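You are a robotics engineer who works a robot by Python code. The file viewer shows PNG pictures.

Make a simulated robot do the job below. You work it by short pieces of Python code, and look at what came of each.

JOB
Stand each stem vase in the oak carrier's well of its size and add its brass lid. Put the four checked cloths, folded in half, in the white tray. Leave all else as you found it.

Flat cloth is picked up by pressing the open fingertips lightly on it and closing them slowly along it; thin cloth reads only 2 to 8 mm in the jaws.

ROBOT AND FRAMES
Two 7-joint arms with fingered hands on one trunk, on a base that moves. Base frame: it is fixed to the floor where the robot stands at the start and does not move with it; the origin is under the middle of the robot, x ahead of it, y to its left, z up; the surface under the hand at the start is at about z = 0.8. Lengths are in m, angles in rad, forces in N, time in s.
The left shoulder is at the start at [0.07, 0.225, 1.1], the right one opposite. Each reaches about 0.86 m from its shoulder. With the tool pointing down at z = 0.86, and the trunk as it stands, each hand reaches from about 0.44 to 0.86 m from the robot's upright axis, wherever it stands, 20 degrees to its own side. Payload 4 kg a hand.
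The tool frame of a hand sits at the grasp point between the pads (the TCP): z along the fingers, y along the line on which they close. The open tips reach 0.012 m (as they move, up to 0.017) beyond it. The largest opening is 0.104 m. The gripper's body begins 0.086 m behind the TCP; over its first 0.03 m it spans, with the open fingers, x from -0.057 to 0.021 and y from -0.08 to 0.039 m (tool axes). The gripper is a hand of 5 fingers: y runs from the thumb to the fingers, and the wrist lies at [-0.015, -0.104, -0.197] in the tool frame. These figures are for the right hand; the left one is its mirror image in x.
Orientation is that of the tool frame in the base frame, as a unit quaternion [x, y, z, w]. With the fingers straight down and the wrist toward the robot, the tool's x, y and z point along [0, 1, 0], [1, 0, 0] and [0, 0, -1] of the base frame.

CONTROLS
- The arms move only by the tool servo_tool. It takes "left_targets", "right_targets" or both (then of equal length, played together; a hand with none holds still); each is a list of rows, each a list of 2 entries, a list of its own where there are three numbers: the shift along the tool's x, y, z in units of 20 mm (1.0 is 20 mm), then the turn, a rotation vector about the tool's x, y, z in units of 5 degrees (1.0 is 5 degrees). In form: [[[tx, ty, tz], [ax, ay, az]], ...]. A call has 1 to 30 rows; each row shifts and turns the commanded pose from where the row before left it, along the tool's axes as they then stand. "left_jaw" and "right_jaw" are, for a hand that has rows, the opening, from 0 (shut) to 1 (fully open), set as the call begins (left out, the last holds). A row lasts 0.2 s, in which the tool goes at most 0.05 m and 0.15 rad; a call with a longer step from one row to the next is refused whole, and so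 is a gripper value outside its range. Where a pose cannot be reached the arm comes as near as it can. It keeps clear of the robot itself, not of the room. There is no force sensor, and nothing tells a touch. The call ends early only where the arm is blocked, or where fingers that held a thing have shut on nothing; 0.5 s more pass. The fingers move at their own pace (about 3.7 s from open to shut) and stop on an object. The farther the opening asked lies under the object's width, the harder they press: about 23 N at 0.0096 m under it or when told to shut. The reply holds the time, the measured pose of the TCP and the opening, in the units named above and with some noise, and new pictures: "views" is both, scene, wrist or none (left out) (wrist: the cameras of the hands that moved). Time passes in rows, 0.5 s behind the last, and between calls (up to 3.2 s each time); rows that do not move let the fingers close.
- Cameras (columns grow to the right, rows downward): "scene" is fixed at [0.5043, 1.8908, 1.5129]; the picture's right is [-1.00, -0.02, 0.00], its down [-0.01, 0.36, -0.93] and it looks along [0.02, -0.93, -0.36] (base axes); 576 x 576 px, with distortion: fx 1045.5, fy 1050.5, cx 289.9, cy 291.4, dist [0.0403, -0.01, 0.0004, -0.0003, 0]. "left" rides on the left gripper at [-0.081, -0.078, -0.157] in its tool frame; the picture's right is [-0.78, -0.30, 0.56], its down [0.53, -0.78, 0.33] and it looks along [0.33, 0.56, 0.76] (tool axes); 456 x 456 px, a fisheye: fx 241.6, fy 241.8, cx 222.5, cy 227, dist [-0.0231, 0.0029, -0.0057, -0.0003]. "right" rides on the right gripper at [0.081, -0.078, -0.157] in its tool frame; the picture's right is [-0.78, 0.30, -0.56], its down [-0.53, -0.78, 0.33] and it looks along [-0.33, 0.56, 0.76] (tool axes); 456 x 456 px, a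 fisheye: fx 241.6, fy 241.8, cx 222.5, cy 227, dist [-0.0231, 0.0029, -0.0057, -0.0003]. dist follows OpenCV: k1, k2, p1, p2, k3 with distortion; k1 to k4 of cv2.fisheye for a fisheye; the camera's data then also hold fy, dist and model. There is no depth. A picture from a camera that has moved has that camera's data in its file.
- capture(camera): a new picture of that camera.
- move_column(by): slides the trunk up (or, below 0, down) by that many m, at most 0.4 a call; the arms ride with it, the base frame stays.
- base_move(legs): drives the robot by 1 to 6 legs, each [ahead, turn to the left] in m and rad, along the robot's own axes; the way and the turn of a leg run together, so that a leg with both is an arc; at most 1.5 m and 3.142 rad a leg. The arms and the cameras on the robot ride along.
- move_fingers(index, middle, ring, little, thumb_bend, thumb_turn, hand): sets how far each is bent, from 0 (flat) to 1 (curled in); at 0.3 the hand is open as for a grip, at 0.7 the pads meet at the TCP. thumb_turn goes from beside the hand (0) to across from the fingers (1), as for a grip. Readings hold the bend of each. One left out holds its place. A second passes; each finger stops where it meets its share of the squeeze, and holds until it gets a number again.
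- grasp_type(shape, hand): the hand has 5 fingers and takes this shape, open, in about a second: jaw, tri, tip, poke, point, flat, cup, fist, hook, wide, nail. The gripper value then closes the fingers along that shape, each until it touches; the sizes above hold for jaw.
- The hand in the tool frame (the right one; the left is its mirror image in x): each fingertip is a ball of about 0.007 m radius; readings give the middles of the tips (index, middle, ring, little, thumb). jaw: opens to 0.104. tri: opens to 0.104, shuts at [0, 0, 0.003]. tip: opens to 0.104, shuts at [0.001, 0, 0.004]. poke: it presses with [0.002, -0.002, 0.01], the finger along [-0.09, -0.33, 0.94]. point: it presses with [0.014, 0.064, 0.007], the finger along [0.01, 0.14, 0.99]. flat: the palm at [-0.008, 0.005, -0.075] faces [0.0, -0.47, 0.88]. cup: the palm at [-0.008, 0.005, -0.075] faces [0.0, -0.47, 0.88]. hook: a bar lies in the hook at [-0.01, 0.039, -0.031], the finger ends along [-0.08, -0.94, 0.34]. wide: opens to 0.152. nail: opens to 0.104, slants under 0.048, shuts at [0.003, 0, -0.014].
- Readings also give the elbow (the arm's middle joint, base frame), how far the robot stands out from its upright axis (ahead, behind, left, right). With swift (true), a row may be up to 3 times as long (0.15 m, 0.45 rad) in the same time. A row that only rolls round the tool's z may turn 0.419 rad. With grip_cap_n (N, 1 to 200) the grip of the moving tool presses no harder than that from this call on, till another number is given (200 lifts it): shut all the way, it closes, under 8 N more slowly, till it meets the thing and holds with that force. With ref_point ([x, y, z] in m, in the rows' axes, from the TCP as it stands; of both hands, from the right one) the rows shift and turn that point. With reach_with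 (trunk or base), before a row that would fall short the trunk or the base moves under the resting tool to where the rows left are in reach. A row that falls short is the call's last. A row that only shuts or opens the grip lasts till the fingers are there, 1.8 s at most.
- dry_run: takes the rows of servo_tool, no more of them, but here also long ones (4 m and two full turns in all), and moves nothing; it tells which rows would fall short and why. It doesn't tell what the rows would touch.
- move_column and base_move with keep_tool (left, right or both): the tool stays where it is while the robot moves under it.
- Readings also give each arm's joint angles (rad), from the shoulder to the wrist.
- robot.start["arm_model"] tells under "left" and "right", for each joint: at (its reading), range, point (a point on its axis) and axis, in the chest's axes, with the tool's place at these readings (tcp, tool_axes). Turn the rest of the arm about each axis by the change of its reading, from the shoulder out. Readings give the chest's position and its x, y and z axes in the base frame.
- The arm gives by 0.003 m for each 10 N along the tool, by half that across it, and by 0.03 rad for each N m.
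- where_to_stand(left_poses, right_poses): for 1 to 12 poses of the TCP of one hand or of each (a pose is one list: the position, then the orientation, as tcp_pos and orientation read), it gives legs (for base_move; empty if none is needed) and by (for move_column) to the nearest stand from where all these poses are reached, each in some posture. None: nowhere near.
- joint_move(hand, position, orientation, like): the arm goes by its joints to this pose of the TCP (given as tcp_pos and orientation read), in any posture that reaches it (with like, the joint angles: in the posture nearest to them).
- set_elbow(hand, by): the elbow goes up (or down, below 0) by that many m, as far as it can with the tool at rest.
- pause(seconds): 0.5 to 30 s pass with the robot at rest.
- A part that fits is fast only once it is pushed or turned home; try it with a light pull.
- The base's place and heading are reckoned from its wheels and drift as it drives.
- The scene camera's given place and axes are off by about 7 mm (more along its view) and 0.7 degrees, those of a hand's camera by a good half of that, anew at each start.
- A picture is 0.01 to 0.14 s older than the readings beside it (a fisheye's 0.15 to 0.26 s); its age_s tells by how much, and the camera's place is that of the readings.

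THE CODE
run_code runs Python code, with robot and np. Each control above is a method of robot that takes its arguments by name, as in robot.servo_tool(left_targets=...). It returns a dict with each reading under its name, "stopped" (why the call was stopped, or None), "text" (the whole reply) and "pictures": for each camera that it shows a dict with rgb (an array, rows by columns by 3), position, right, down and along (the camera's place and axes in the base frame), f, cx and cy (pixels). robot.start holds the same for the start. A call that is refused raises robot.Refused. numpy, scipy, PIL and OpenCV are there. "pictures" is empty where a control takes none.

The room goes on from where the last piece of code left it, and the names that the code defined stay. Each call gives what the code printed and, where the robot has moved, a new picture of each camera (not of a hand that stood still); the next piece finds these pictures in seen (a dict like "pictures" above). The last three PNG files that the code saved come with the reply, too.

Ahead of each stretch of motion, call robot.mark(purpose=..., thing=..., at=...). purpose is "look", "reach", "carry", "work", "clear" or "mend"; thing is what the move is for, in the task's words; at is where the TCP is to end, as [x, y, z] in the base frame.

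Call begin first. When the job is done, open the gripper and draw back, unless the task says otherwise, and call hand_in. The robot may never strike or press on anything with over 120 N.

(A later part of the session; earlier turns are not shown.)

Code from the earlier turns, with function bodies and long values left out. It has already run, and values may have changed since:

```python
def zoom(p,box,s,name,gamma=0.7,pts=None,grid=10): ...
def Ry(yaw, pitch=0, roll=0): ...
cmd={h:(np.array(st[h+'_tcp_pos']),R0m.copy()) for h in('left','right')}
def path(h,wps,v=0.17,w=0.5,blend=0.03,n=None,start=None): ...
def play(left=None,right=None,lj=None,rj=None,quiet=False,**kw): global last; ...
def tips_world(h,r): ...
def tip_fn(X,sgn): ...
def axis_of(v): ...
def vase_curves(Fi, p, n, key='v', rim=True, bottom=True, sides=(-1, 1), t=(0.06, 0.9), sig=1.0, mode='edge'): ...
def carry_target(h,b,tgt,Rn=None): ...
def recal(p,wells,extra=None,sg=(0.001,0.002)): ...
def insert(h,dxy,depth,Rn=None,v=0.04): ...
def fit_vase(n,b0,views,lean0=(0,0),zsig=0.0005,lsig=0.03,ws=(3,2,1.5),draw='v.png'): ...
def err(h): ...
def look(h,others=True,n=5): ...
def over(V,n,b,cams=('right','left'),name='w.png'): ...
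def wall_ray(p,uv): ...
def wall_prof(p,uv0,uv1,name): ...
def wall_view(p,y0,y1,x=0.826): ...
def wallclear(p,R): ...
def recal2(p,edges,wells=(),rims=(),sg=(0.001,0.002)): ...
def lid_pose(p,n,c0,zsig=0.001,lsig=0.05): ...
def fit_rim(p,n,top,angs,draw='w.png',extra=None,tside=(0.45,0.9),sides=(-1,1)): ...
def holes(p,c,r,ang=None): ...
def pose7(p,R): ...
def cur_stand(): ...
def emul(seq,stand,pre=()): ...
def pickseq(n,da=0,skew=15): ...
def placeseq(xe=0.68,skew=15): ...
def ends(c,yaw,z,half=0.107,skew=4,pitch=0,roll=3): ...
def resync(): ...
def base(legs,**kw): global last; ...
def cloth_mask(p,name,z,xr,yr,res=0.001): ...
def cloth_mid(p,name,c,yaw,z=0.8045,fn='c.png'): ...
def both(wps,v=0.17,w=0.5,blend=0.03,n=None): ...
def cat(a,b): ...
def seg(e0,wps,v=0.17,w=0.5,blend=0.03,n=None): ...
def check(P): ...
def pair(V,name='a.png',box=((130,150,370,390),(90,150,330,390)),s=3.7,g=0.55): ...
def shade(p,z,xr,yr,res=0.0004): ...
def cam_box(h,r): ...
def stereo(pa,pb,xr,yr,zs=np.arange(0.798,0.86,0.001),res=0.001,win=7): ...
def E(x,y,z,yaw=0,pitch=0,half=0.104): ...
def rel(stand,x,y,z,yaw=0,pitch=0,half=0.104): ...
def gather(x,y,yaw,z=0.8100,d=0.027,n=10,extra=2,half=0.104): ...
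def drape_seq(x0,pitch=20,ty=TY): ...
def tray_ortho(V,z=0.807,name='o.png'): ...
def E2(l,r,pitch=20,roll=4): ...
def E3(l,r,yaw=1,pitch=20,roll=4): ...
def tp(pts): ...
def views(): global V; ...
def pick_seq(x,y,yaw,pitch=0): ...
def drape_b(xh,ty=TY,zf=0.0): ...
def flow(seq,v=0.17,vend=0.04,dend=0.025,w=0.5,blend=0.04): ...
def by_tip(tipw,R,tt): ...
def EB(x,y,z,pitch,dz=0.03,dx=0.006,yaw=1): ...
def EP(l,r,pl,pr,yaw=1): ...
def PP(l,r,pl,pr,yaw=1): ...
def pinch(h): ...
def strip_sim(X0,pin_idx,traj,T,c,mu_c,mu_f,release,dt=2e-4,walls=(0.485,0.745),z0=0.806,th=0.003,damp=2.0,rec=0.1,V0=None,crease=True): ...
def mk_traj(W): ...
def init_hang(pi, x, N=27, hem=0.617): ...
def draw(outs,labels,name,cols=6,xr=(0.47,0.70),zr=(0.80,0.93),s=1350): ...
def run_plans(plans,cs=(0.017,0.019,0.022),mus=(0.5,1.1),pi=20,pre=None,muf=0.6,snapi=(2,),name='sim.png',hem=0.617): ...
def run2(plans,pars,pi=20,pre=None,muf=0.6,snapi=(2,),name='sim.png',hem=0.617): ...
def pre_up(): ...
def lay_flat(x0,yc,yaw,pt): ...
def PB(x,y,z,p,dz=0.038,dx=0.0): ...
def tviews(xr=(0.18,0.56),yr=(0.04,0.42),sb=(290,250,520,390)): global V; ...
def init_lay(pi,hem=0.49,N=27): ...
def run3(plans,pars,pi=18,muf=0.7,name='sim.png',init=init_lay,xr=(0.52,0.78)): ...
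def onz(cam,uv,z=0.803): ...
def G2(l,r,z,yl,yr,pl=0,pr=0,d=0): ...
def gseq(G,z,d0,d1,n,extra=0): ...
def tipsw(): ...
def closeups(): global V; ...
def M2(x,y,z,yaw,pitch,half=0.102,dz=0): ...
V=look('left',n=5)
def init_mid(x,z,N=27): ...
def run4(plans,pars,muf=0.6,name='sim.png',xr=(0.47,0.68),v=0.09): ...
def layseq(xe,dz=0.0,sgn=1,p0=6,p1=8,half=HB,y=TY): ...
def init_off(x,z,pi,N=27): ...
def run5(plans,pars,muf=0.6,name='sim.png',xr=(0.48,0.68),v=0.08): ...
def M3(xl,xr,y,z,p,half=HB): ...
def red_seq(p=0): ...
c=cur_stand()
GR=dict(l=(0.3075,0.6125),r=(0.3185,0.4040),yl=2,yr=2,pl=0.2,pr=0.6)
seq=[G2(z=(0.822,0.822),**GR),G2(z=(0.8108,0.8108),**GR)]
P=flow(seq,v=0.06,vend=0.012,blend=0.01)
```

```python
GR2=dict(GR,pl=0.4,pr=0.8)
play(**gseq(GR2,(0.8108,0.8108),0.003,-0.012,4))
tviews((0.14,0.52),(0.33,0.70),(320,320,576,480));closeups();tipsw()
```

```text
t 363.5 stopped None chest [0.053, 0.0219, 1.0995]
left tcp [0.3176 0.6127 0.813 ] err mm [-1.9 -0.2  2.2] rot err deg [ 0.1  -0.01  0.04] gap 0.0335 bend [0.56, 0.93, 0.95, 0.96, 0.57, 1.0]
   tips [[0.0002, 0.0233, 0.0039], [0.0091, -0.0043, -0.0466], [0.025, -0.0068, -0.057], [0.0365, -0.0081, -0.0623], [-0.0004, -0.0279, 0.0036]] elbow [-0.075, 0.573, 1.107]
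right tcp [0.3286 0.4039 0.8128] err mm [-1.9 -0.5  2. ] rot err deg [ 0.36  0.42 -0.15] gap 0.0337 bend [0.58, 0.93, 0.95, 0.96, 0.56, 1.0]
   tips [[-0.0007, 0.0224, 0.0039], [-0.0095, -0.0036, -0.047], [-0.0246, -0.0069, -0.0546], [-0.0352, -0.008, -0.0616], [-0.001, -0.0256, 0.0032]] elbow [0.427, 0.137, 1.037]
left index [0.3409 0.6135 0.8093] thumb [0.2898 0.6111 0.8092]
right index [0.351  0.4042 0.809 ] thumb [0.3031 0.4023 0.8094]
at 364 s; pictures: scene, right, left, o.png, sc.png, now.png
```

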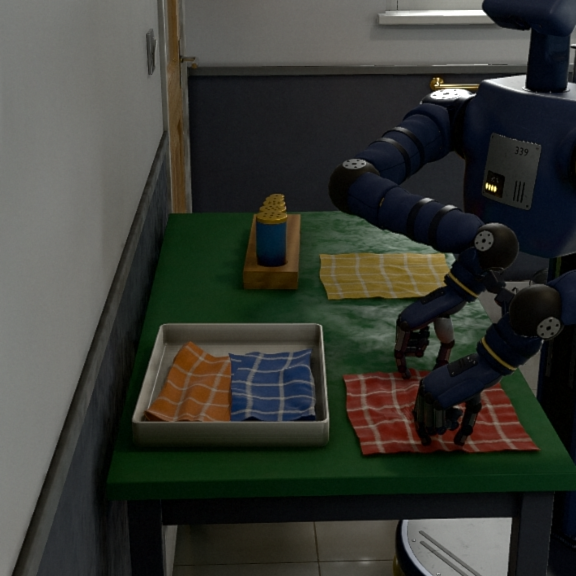

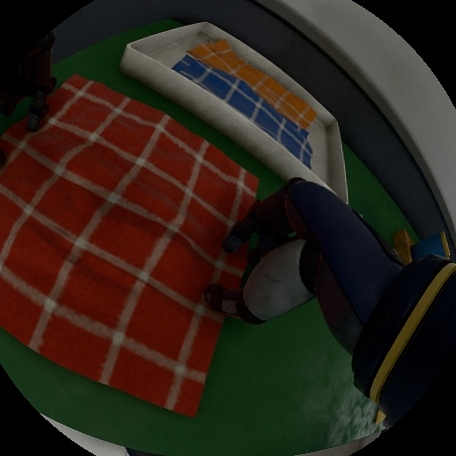

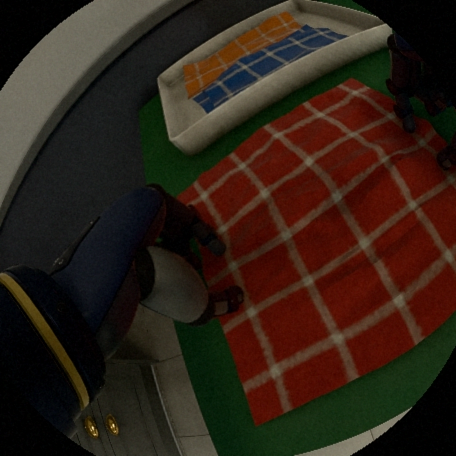

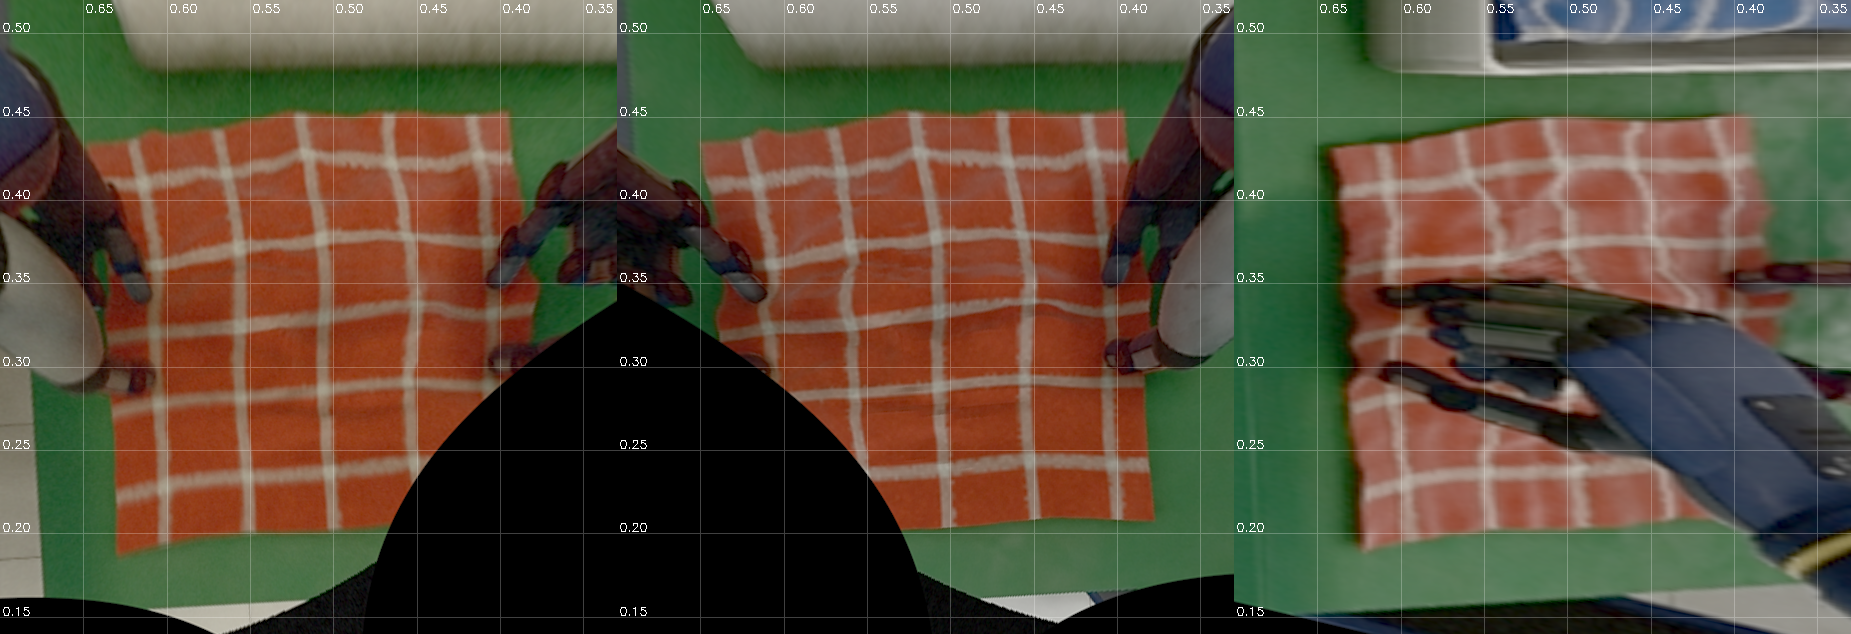

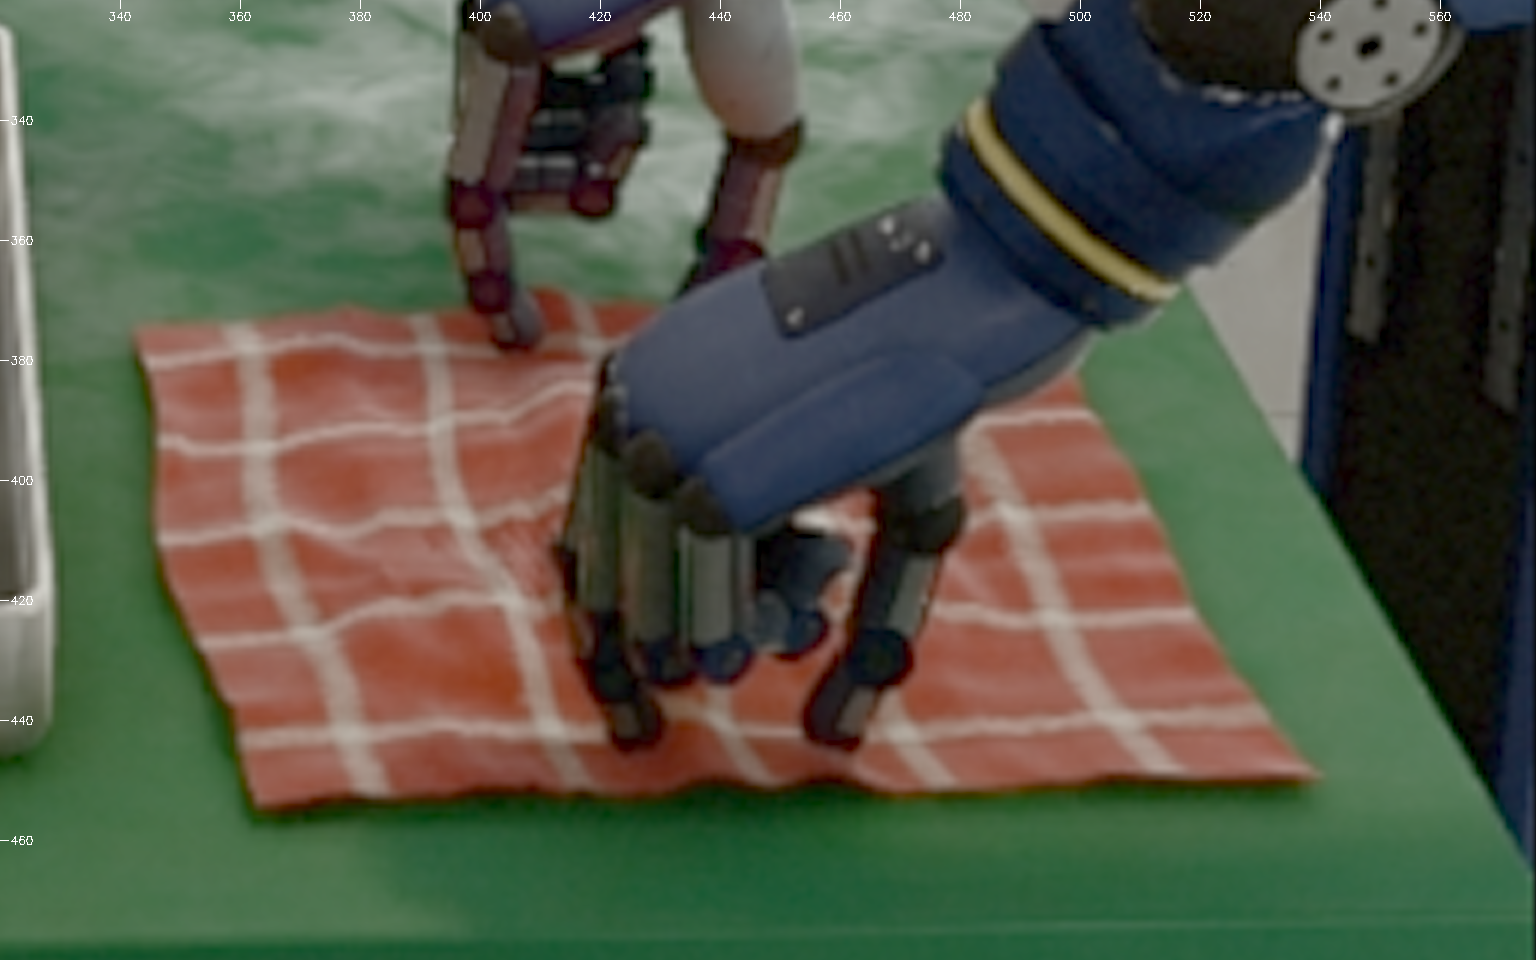

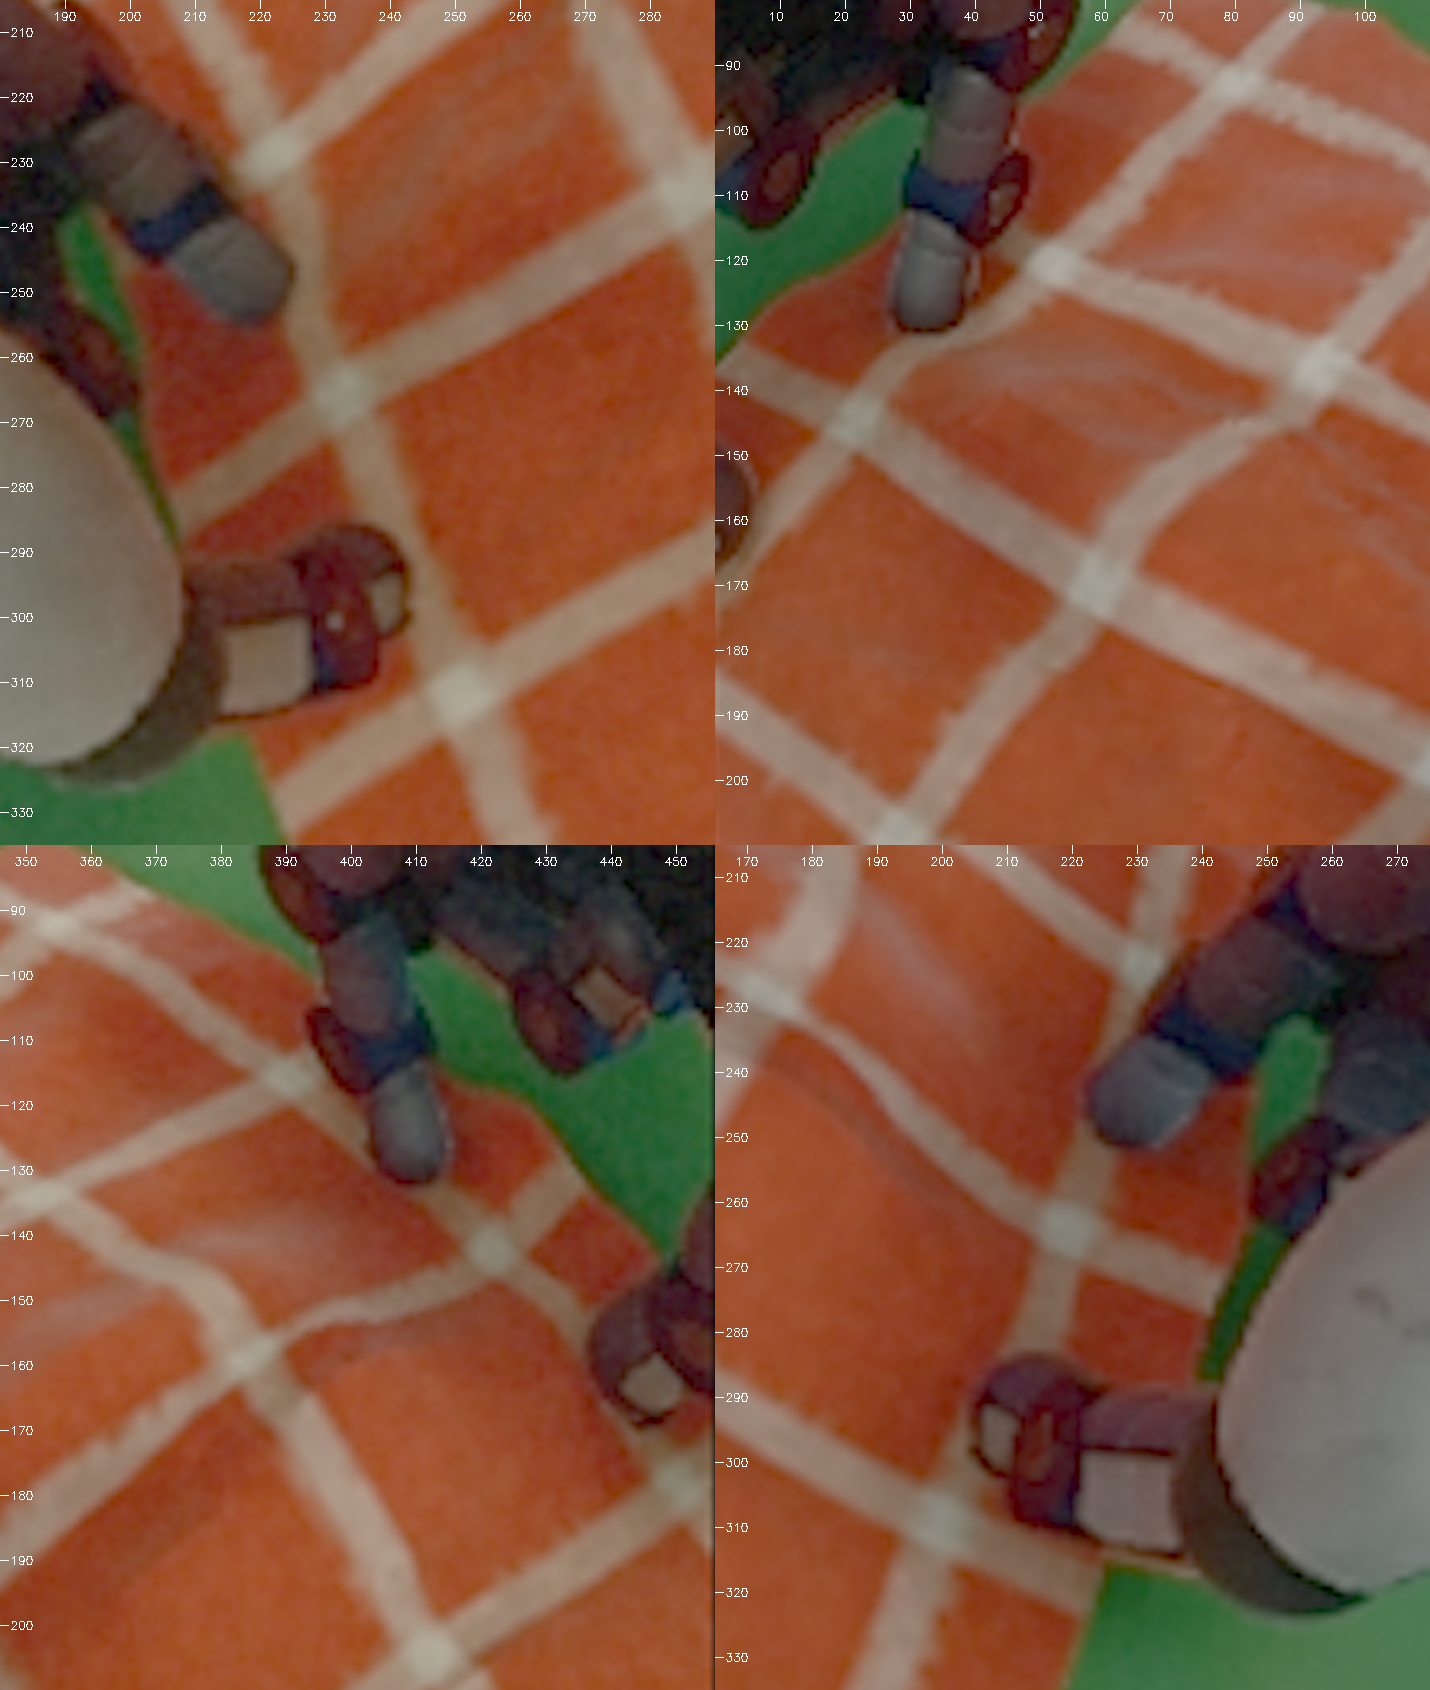

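```python
play(**gseq(GR2,(0.8110,0.8110),-0.012,-0.026,4,1),lj=0.1,rj=0.1,grip_cap_n=20)
tviews((0.14,0.52),(0.33,0.70),(320,320,576,480));closeups();tipsw()
```

```text
t 365.6 stopped None chest [0.0537, 0.0222, 1.0996]
left tcp [0.3332 0.6128 0.8128] err mm [-0.3 -0.6  1.8] rot err deg [ 0.1  -0.18  0.05] gap 0.009 bend [0.71, 0.97, 0.99, 1.0, 0.67, 1.0]
   tips [[-0.0027, 0.0066, 0.0028], [0.0092, -0.0027, -0.0536], [0.0235, -0.007, -0.0613], [0.0367, -0.0072, -0.0686], [-0.0015, -0.0087, 0.0025]] elbow [-0.061, 0.575, 1.107]
right tcp [0.3447 0.4051 0.8133] err mm [0.2 0.2 2.3] rot err deg [ 0.45  0.01 -0.16] gap 0.012 bend [0.71, 1.0, 1.0, 1.0, 0.66, 1.0]
   tips [[0.006, 0.0061, 0.0016], [-0.0076, -0.0031, -0.0578], [-0.0251, -0.0059, -0.0641], [-0.0378, -0.0066, -0.0699], [-0.0004, -0.0068, 0.0003]] elbow [0.434, 0.132, 1.038]
left index [0.3399 0.6102 0.8103] thumb [0.3246 0.6108 0.8103]
right index [0.3506 0.4114 0.8123] thumb [0.3379 0.4045 0.8129]
at 366 s; pictures: scene, right, left, o.png, sc.png, now.png
```

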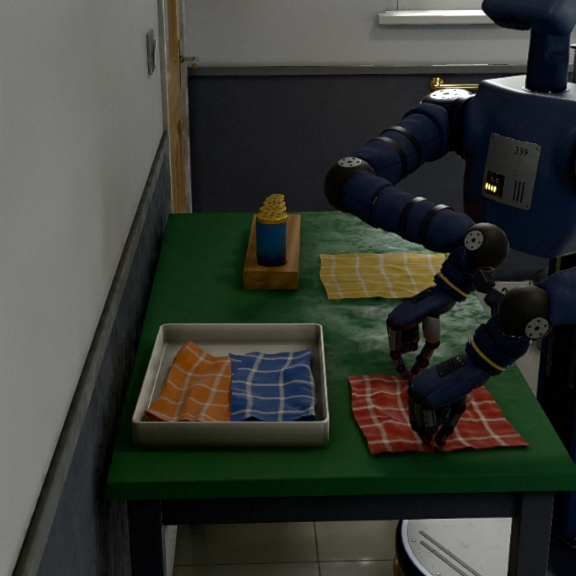

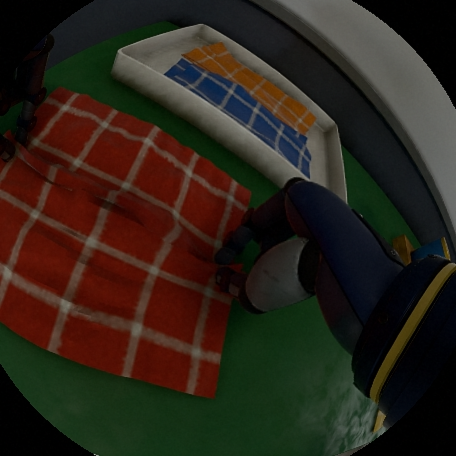

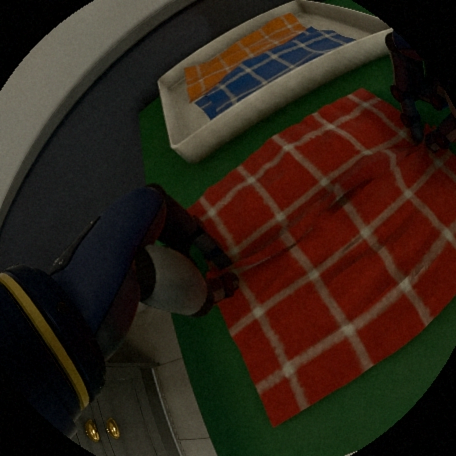

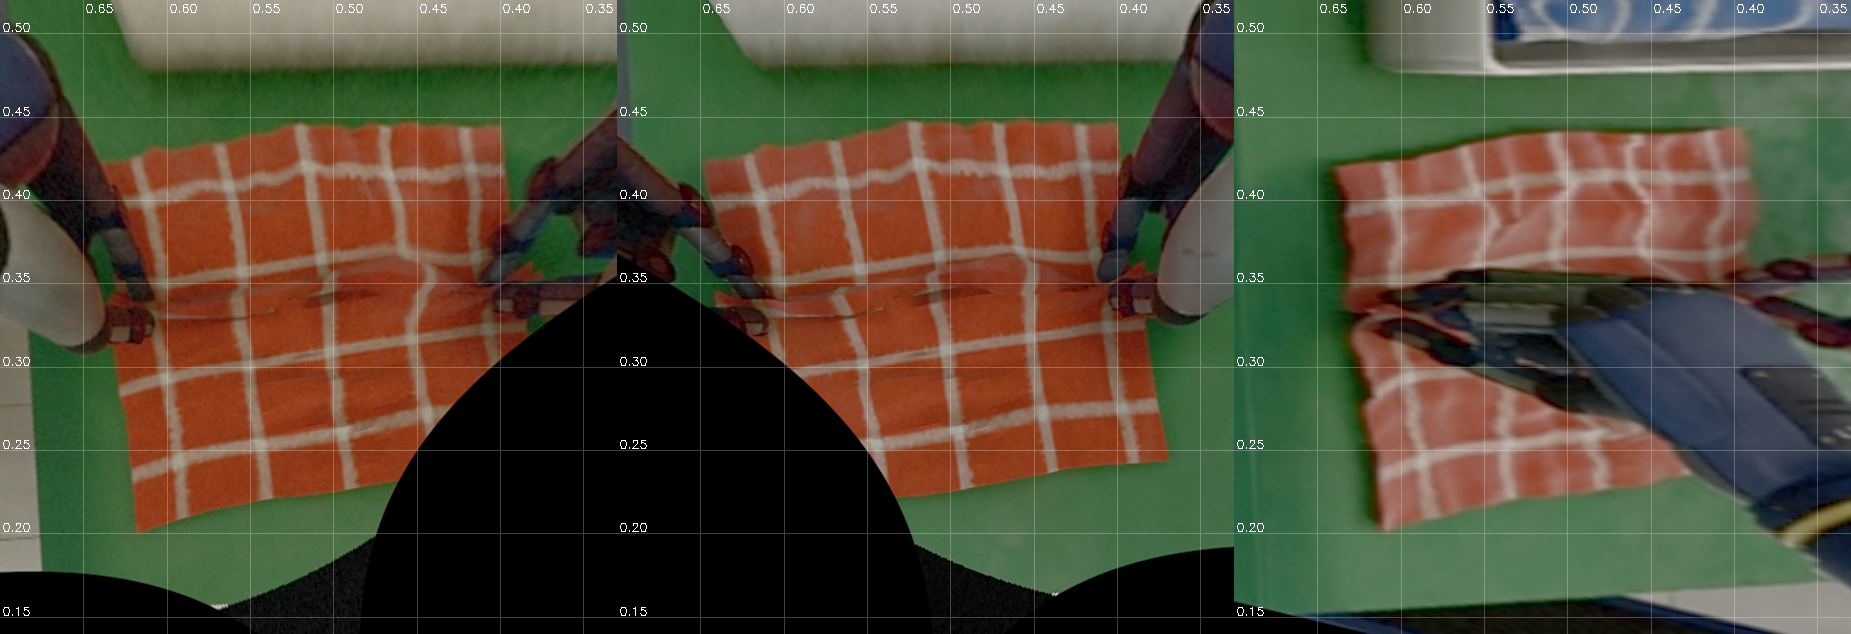

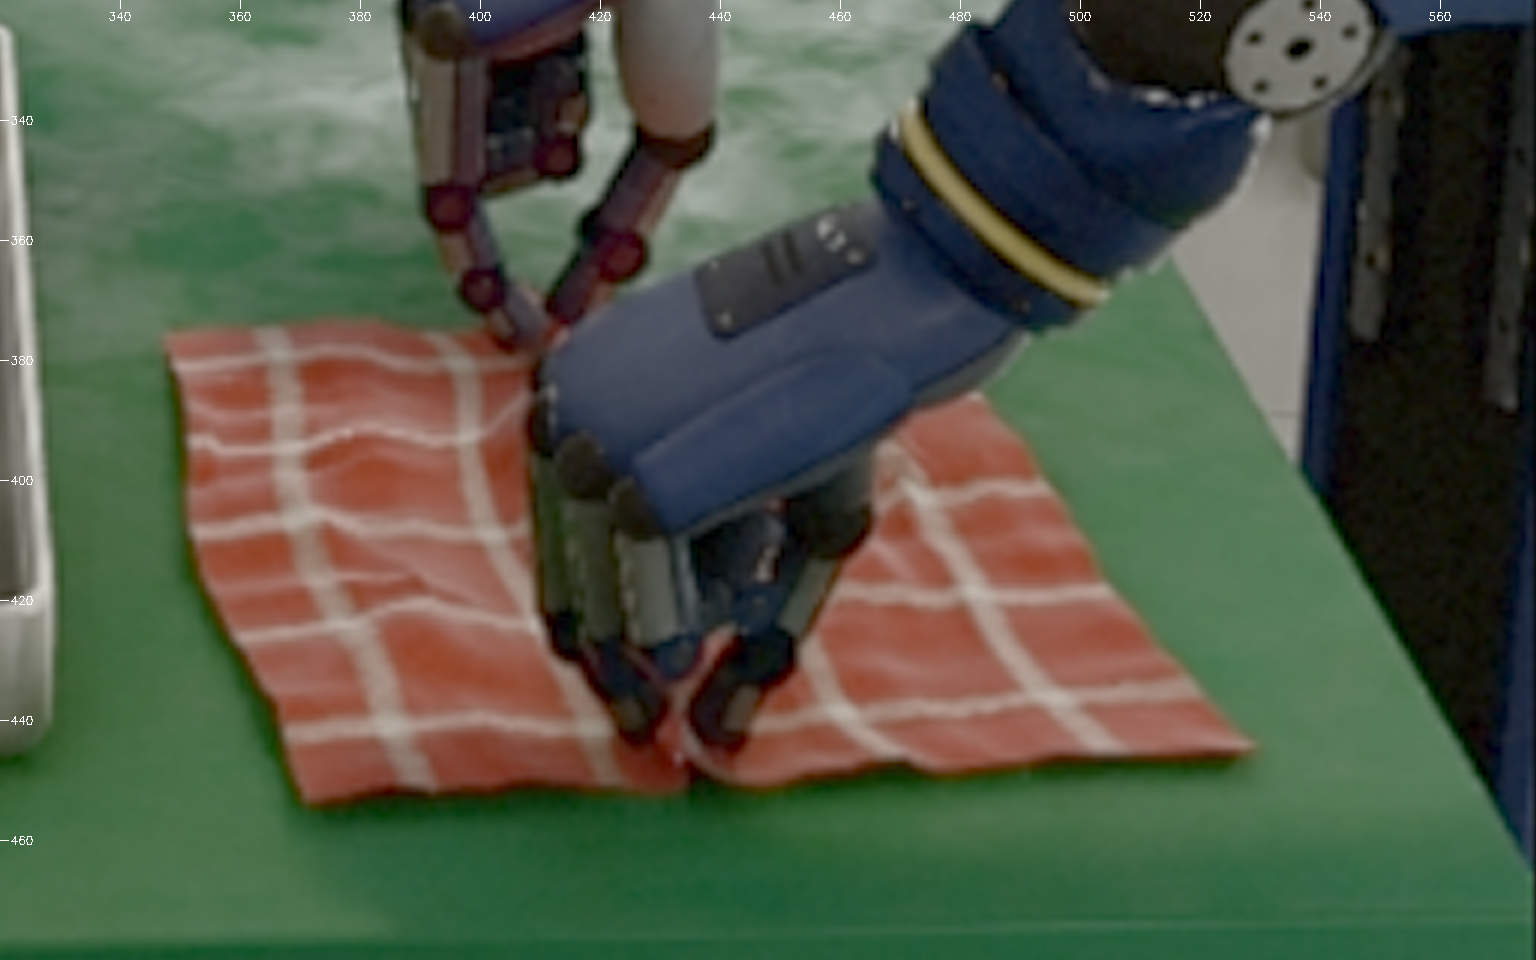

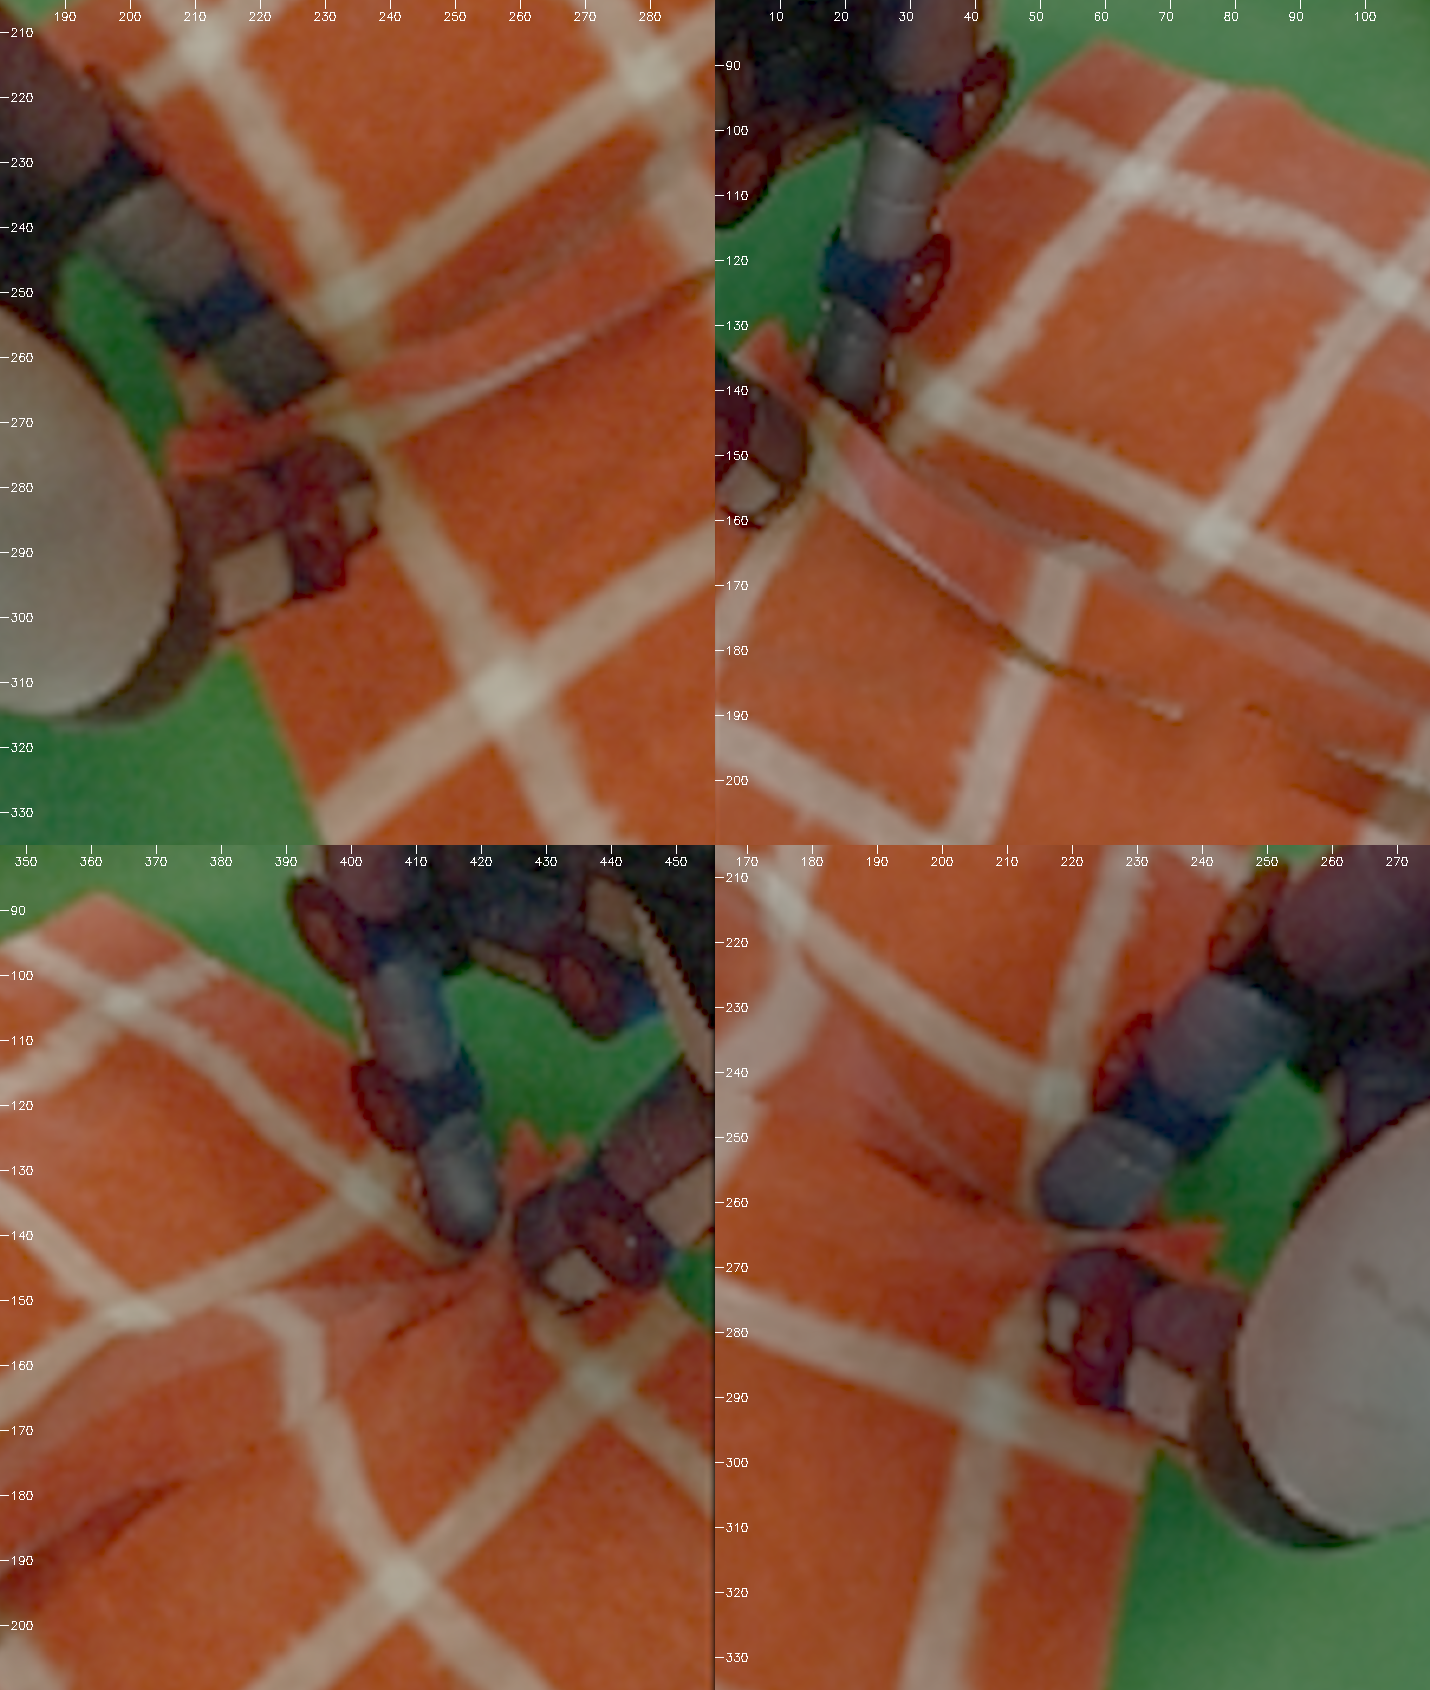

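```python
pl,Rl=cmd['left'];pr,Rr_=cmd['right']
play(left=[(pl+[0,0,0.0015],Rl)]*3,right=[(pr,Rr_)]*3,lj=0,rj=0,grip_cap_n=20)
closeups();tipsw();print(pinch('left'),pinch('right'))
```

```text
t 367.2 stopped None chest [0.0537, 0.0221, 1.0995]
left tcp [0.3332 0.6128 0.8136] err mm [-0.3 -0.6  1.1] rot err deg [ 0.1  -0.18  0.05] gap 0.0035 bend [0.7, 1.0, 1.0, 1.0, 0.68, 1.0]
   tips [[-0.0027, 0.0066, 0.0028], [0.0091, -0.002, -0.0574], [0.0248, -0.0051, -0.0647], [0.0369, -0.0059, -0.0699], [-0.0008, -0.0084, 0.0025]] elbow [-0.061, 0.575, 1.107]
right tcp [0.3451 0.4045 0.8137] err mm [ 0.6 -0.4  2.7] rot err deg [ 0.29 -0.15 -0.17] gap 0.0069 bend [0.7, 1.0, 1.0, 1.0, 0.68, 1.0]
   tips [[0.0024, 0.0071, 0.0034], [-0.0076, -0.0031, -0.0578], [-0.0245, -0.0029, -0.0645], [-0.0378, -0.0066, -0.0699], [-0.0033, -0.0072, 0.0014]] elbow [0.434, 0.132, 1.039]
left index [0.3399 0.6102 0.8111] thumb [0.3249 0.6115 0.8111]
right index [0.3522 0.4074 0.8106] thumb [0.338  0.4011 0.8119]
[0.3324 0.6108 0.8111] [0.3451 0.4042 0.8113]
at 367 s; pictures: scene, left, now.png
```

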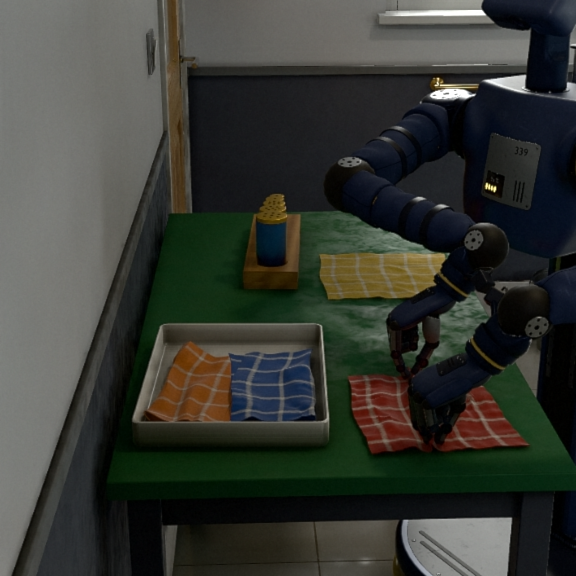

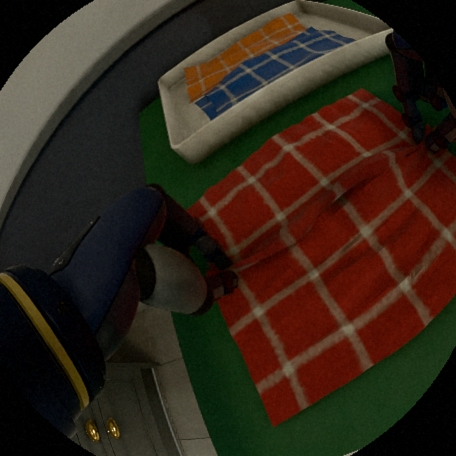

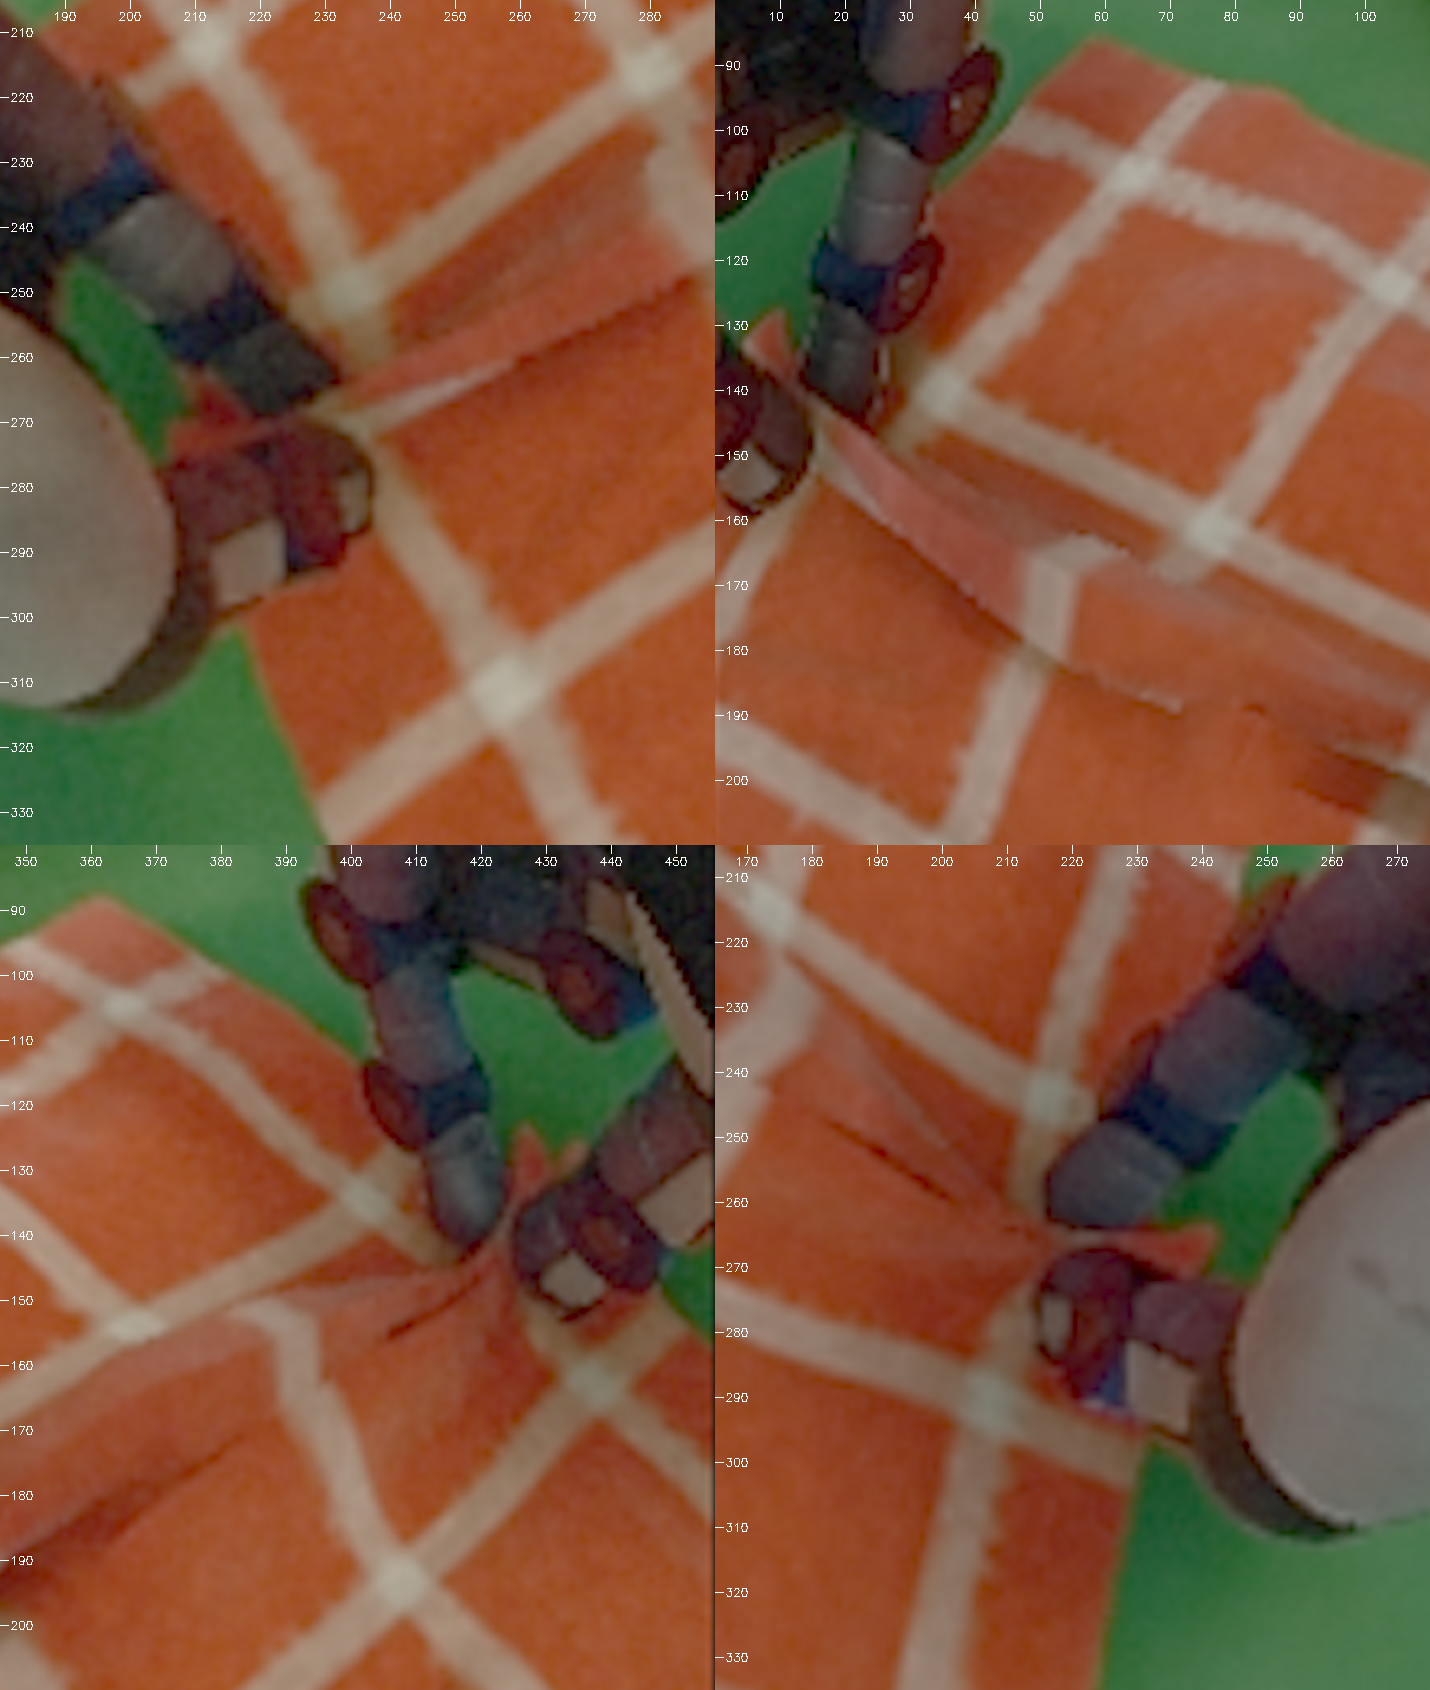

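```python
robot.mark(purpose='carry',thing='red checked cloth',at=[0.605,0.447,0.84])
HR=0.101
seq=[PP((0.3335,0.6085,0.843),(0.3455,0.4065,0.843),0.4,0.8,2.5)]
P=flow(seq,v=0.05,vend=0.03);print(len(P['left']))
play(**P)
closeups();tipsw();zoom(V['scene'],(330,340,540,470),6,'sc.png',0.45,grid=10);
```

```text
5
t 368.7 stopped None chest [0.0542, 0.0227, 1.0999]
left tcp [0.3343 0.6103 0.8456] err mm [ 0.  -0.2  0.1] rot err deg [ 0.1  -0.16  0.03] gap 0.0034 bend [0.7, 1.0, 1.0, 1.0, 0.68, 1.0]
   tips [[-0.0027, 0.0066, 0.0028], [0.0096, -0.0018, -0.0585], [0.025, -0.0036, -0.066], [0.0372, -0.005, -0.0699], [-0.0008, -0.0084, 0.0025]] elbow [-0.068, 0.574, 1.119]
right tcp [0.3463 0.4068 0.8455] err mm [0.8 0.  0.1] rot err deg [ 0.2   0.07 -0.17] gap 0.0067 bend [0.7, 1.0, 1.0, 1.0, 0.68, 1.0]
   tips [[0.0024, 0.0071, 0.0034], [-0.0076, -0.0031, -0.0578], [-0.0245, -0.0029, -0.0645], [-0.0378, -0.0066, -0.0699], [-0.0021, -0.0068, 0.0014]] elbow [0.437, 0.133, 1.055]
left index [0.341  0.6077 0.8431] thumb [0.326  0.609  0.8431]
right index [0.3533 0.4097 0.8424] thumb [0.3396 0.4045 0.8439]
at 369 s; pictures: scene, right, left, now.png, sc.png
```

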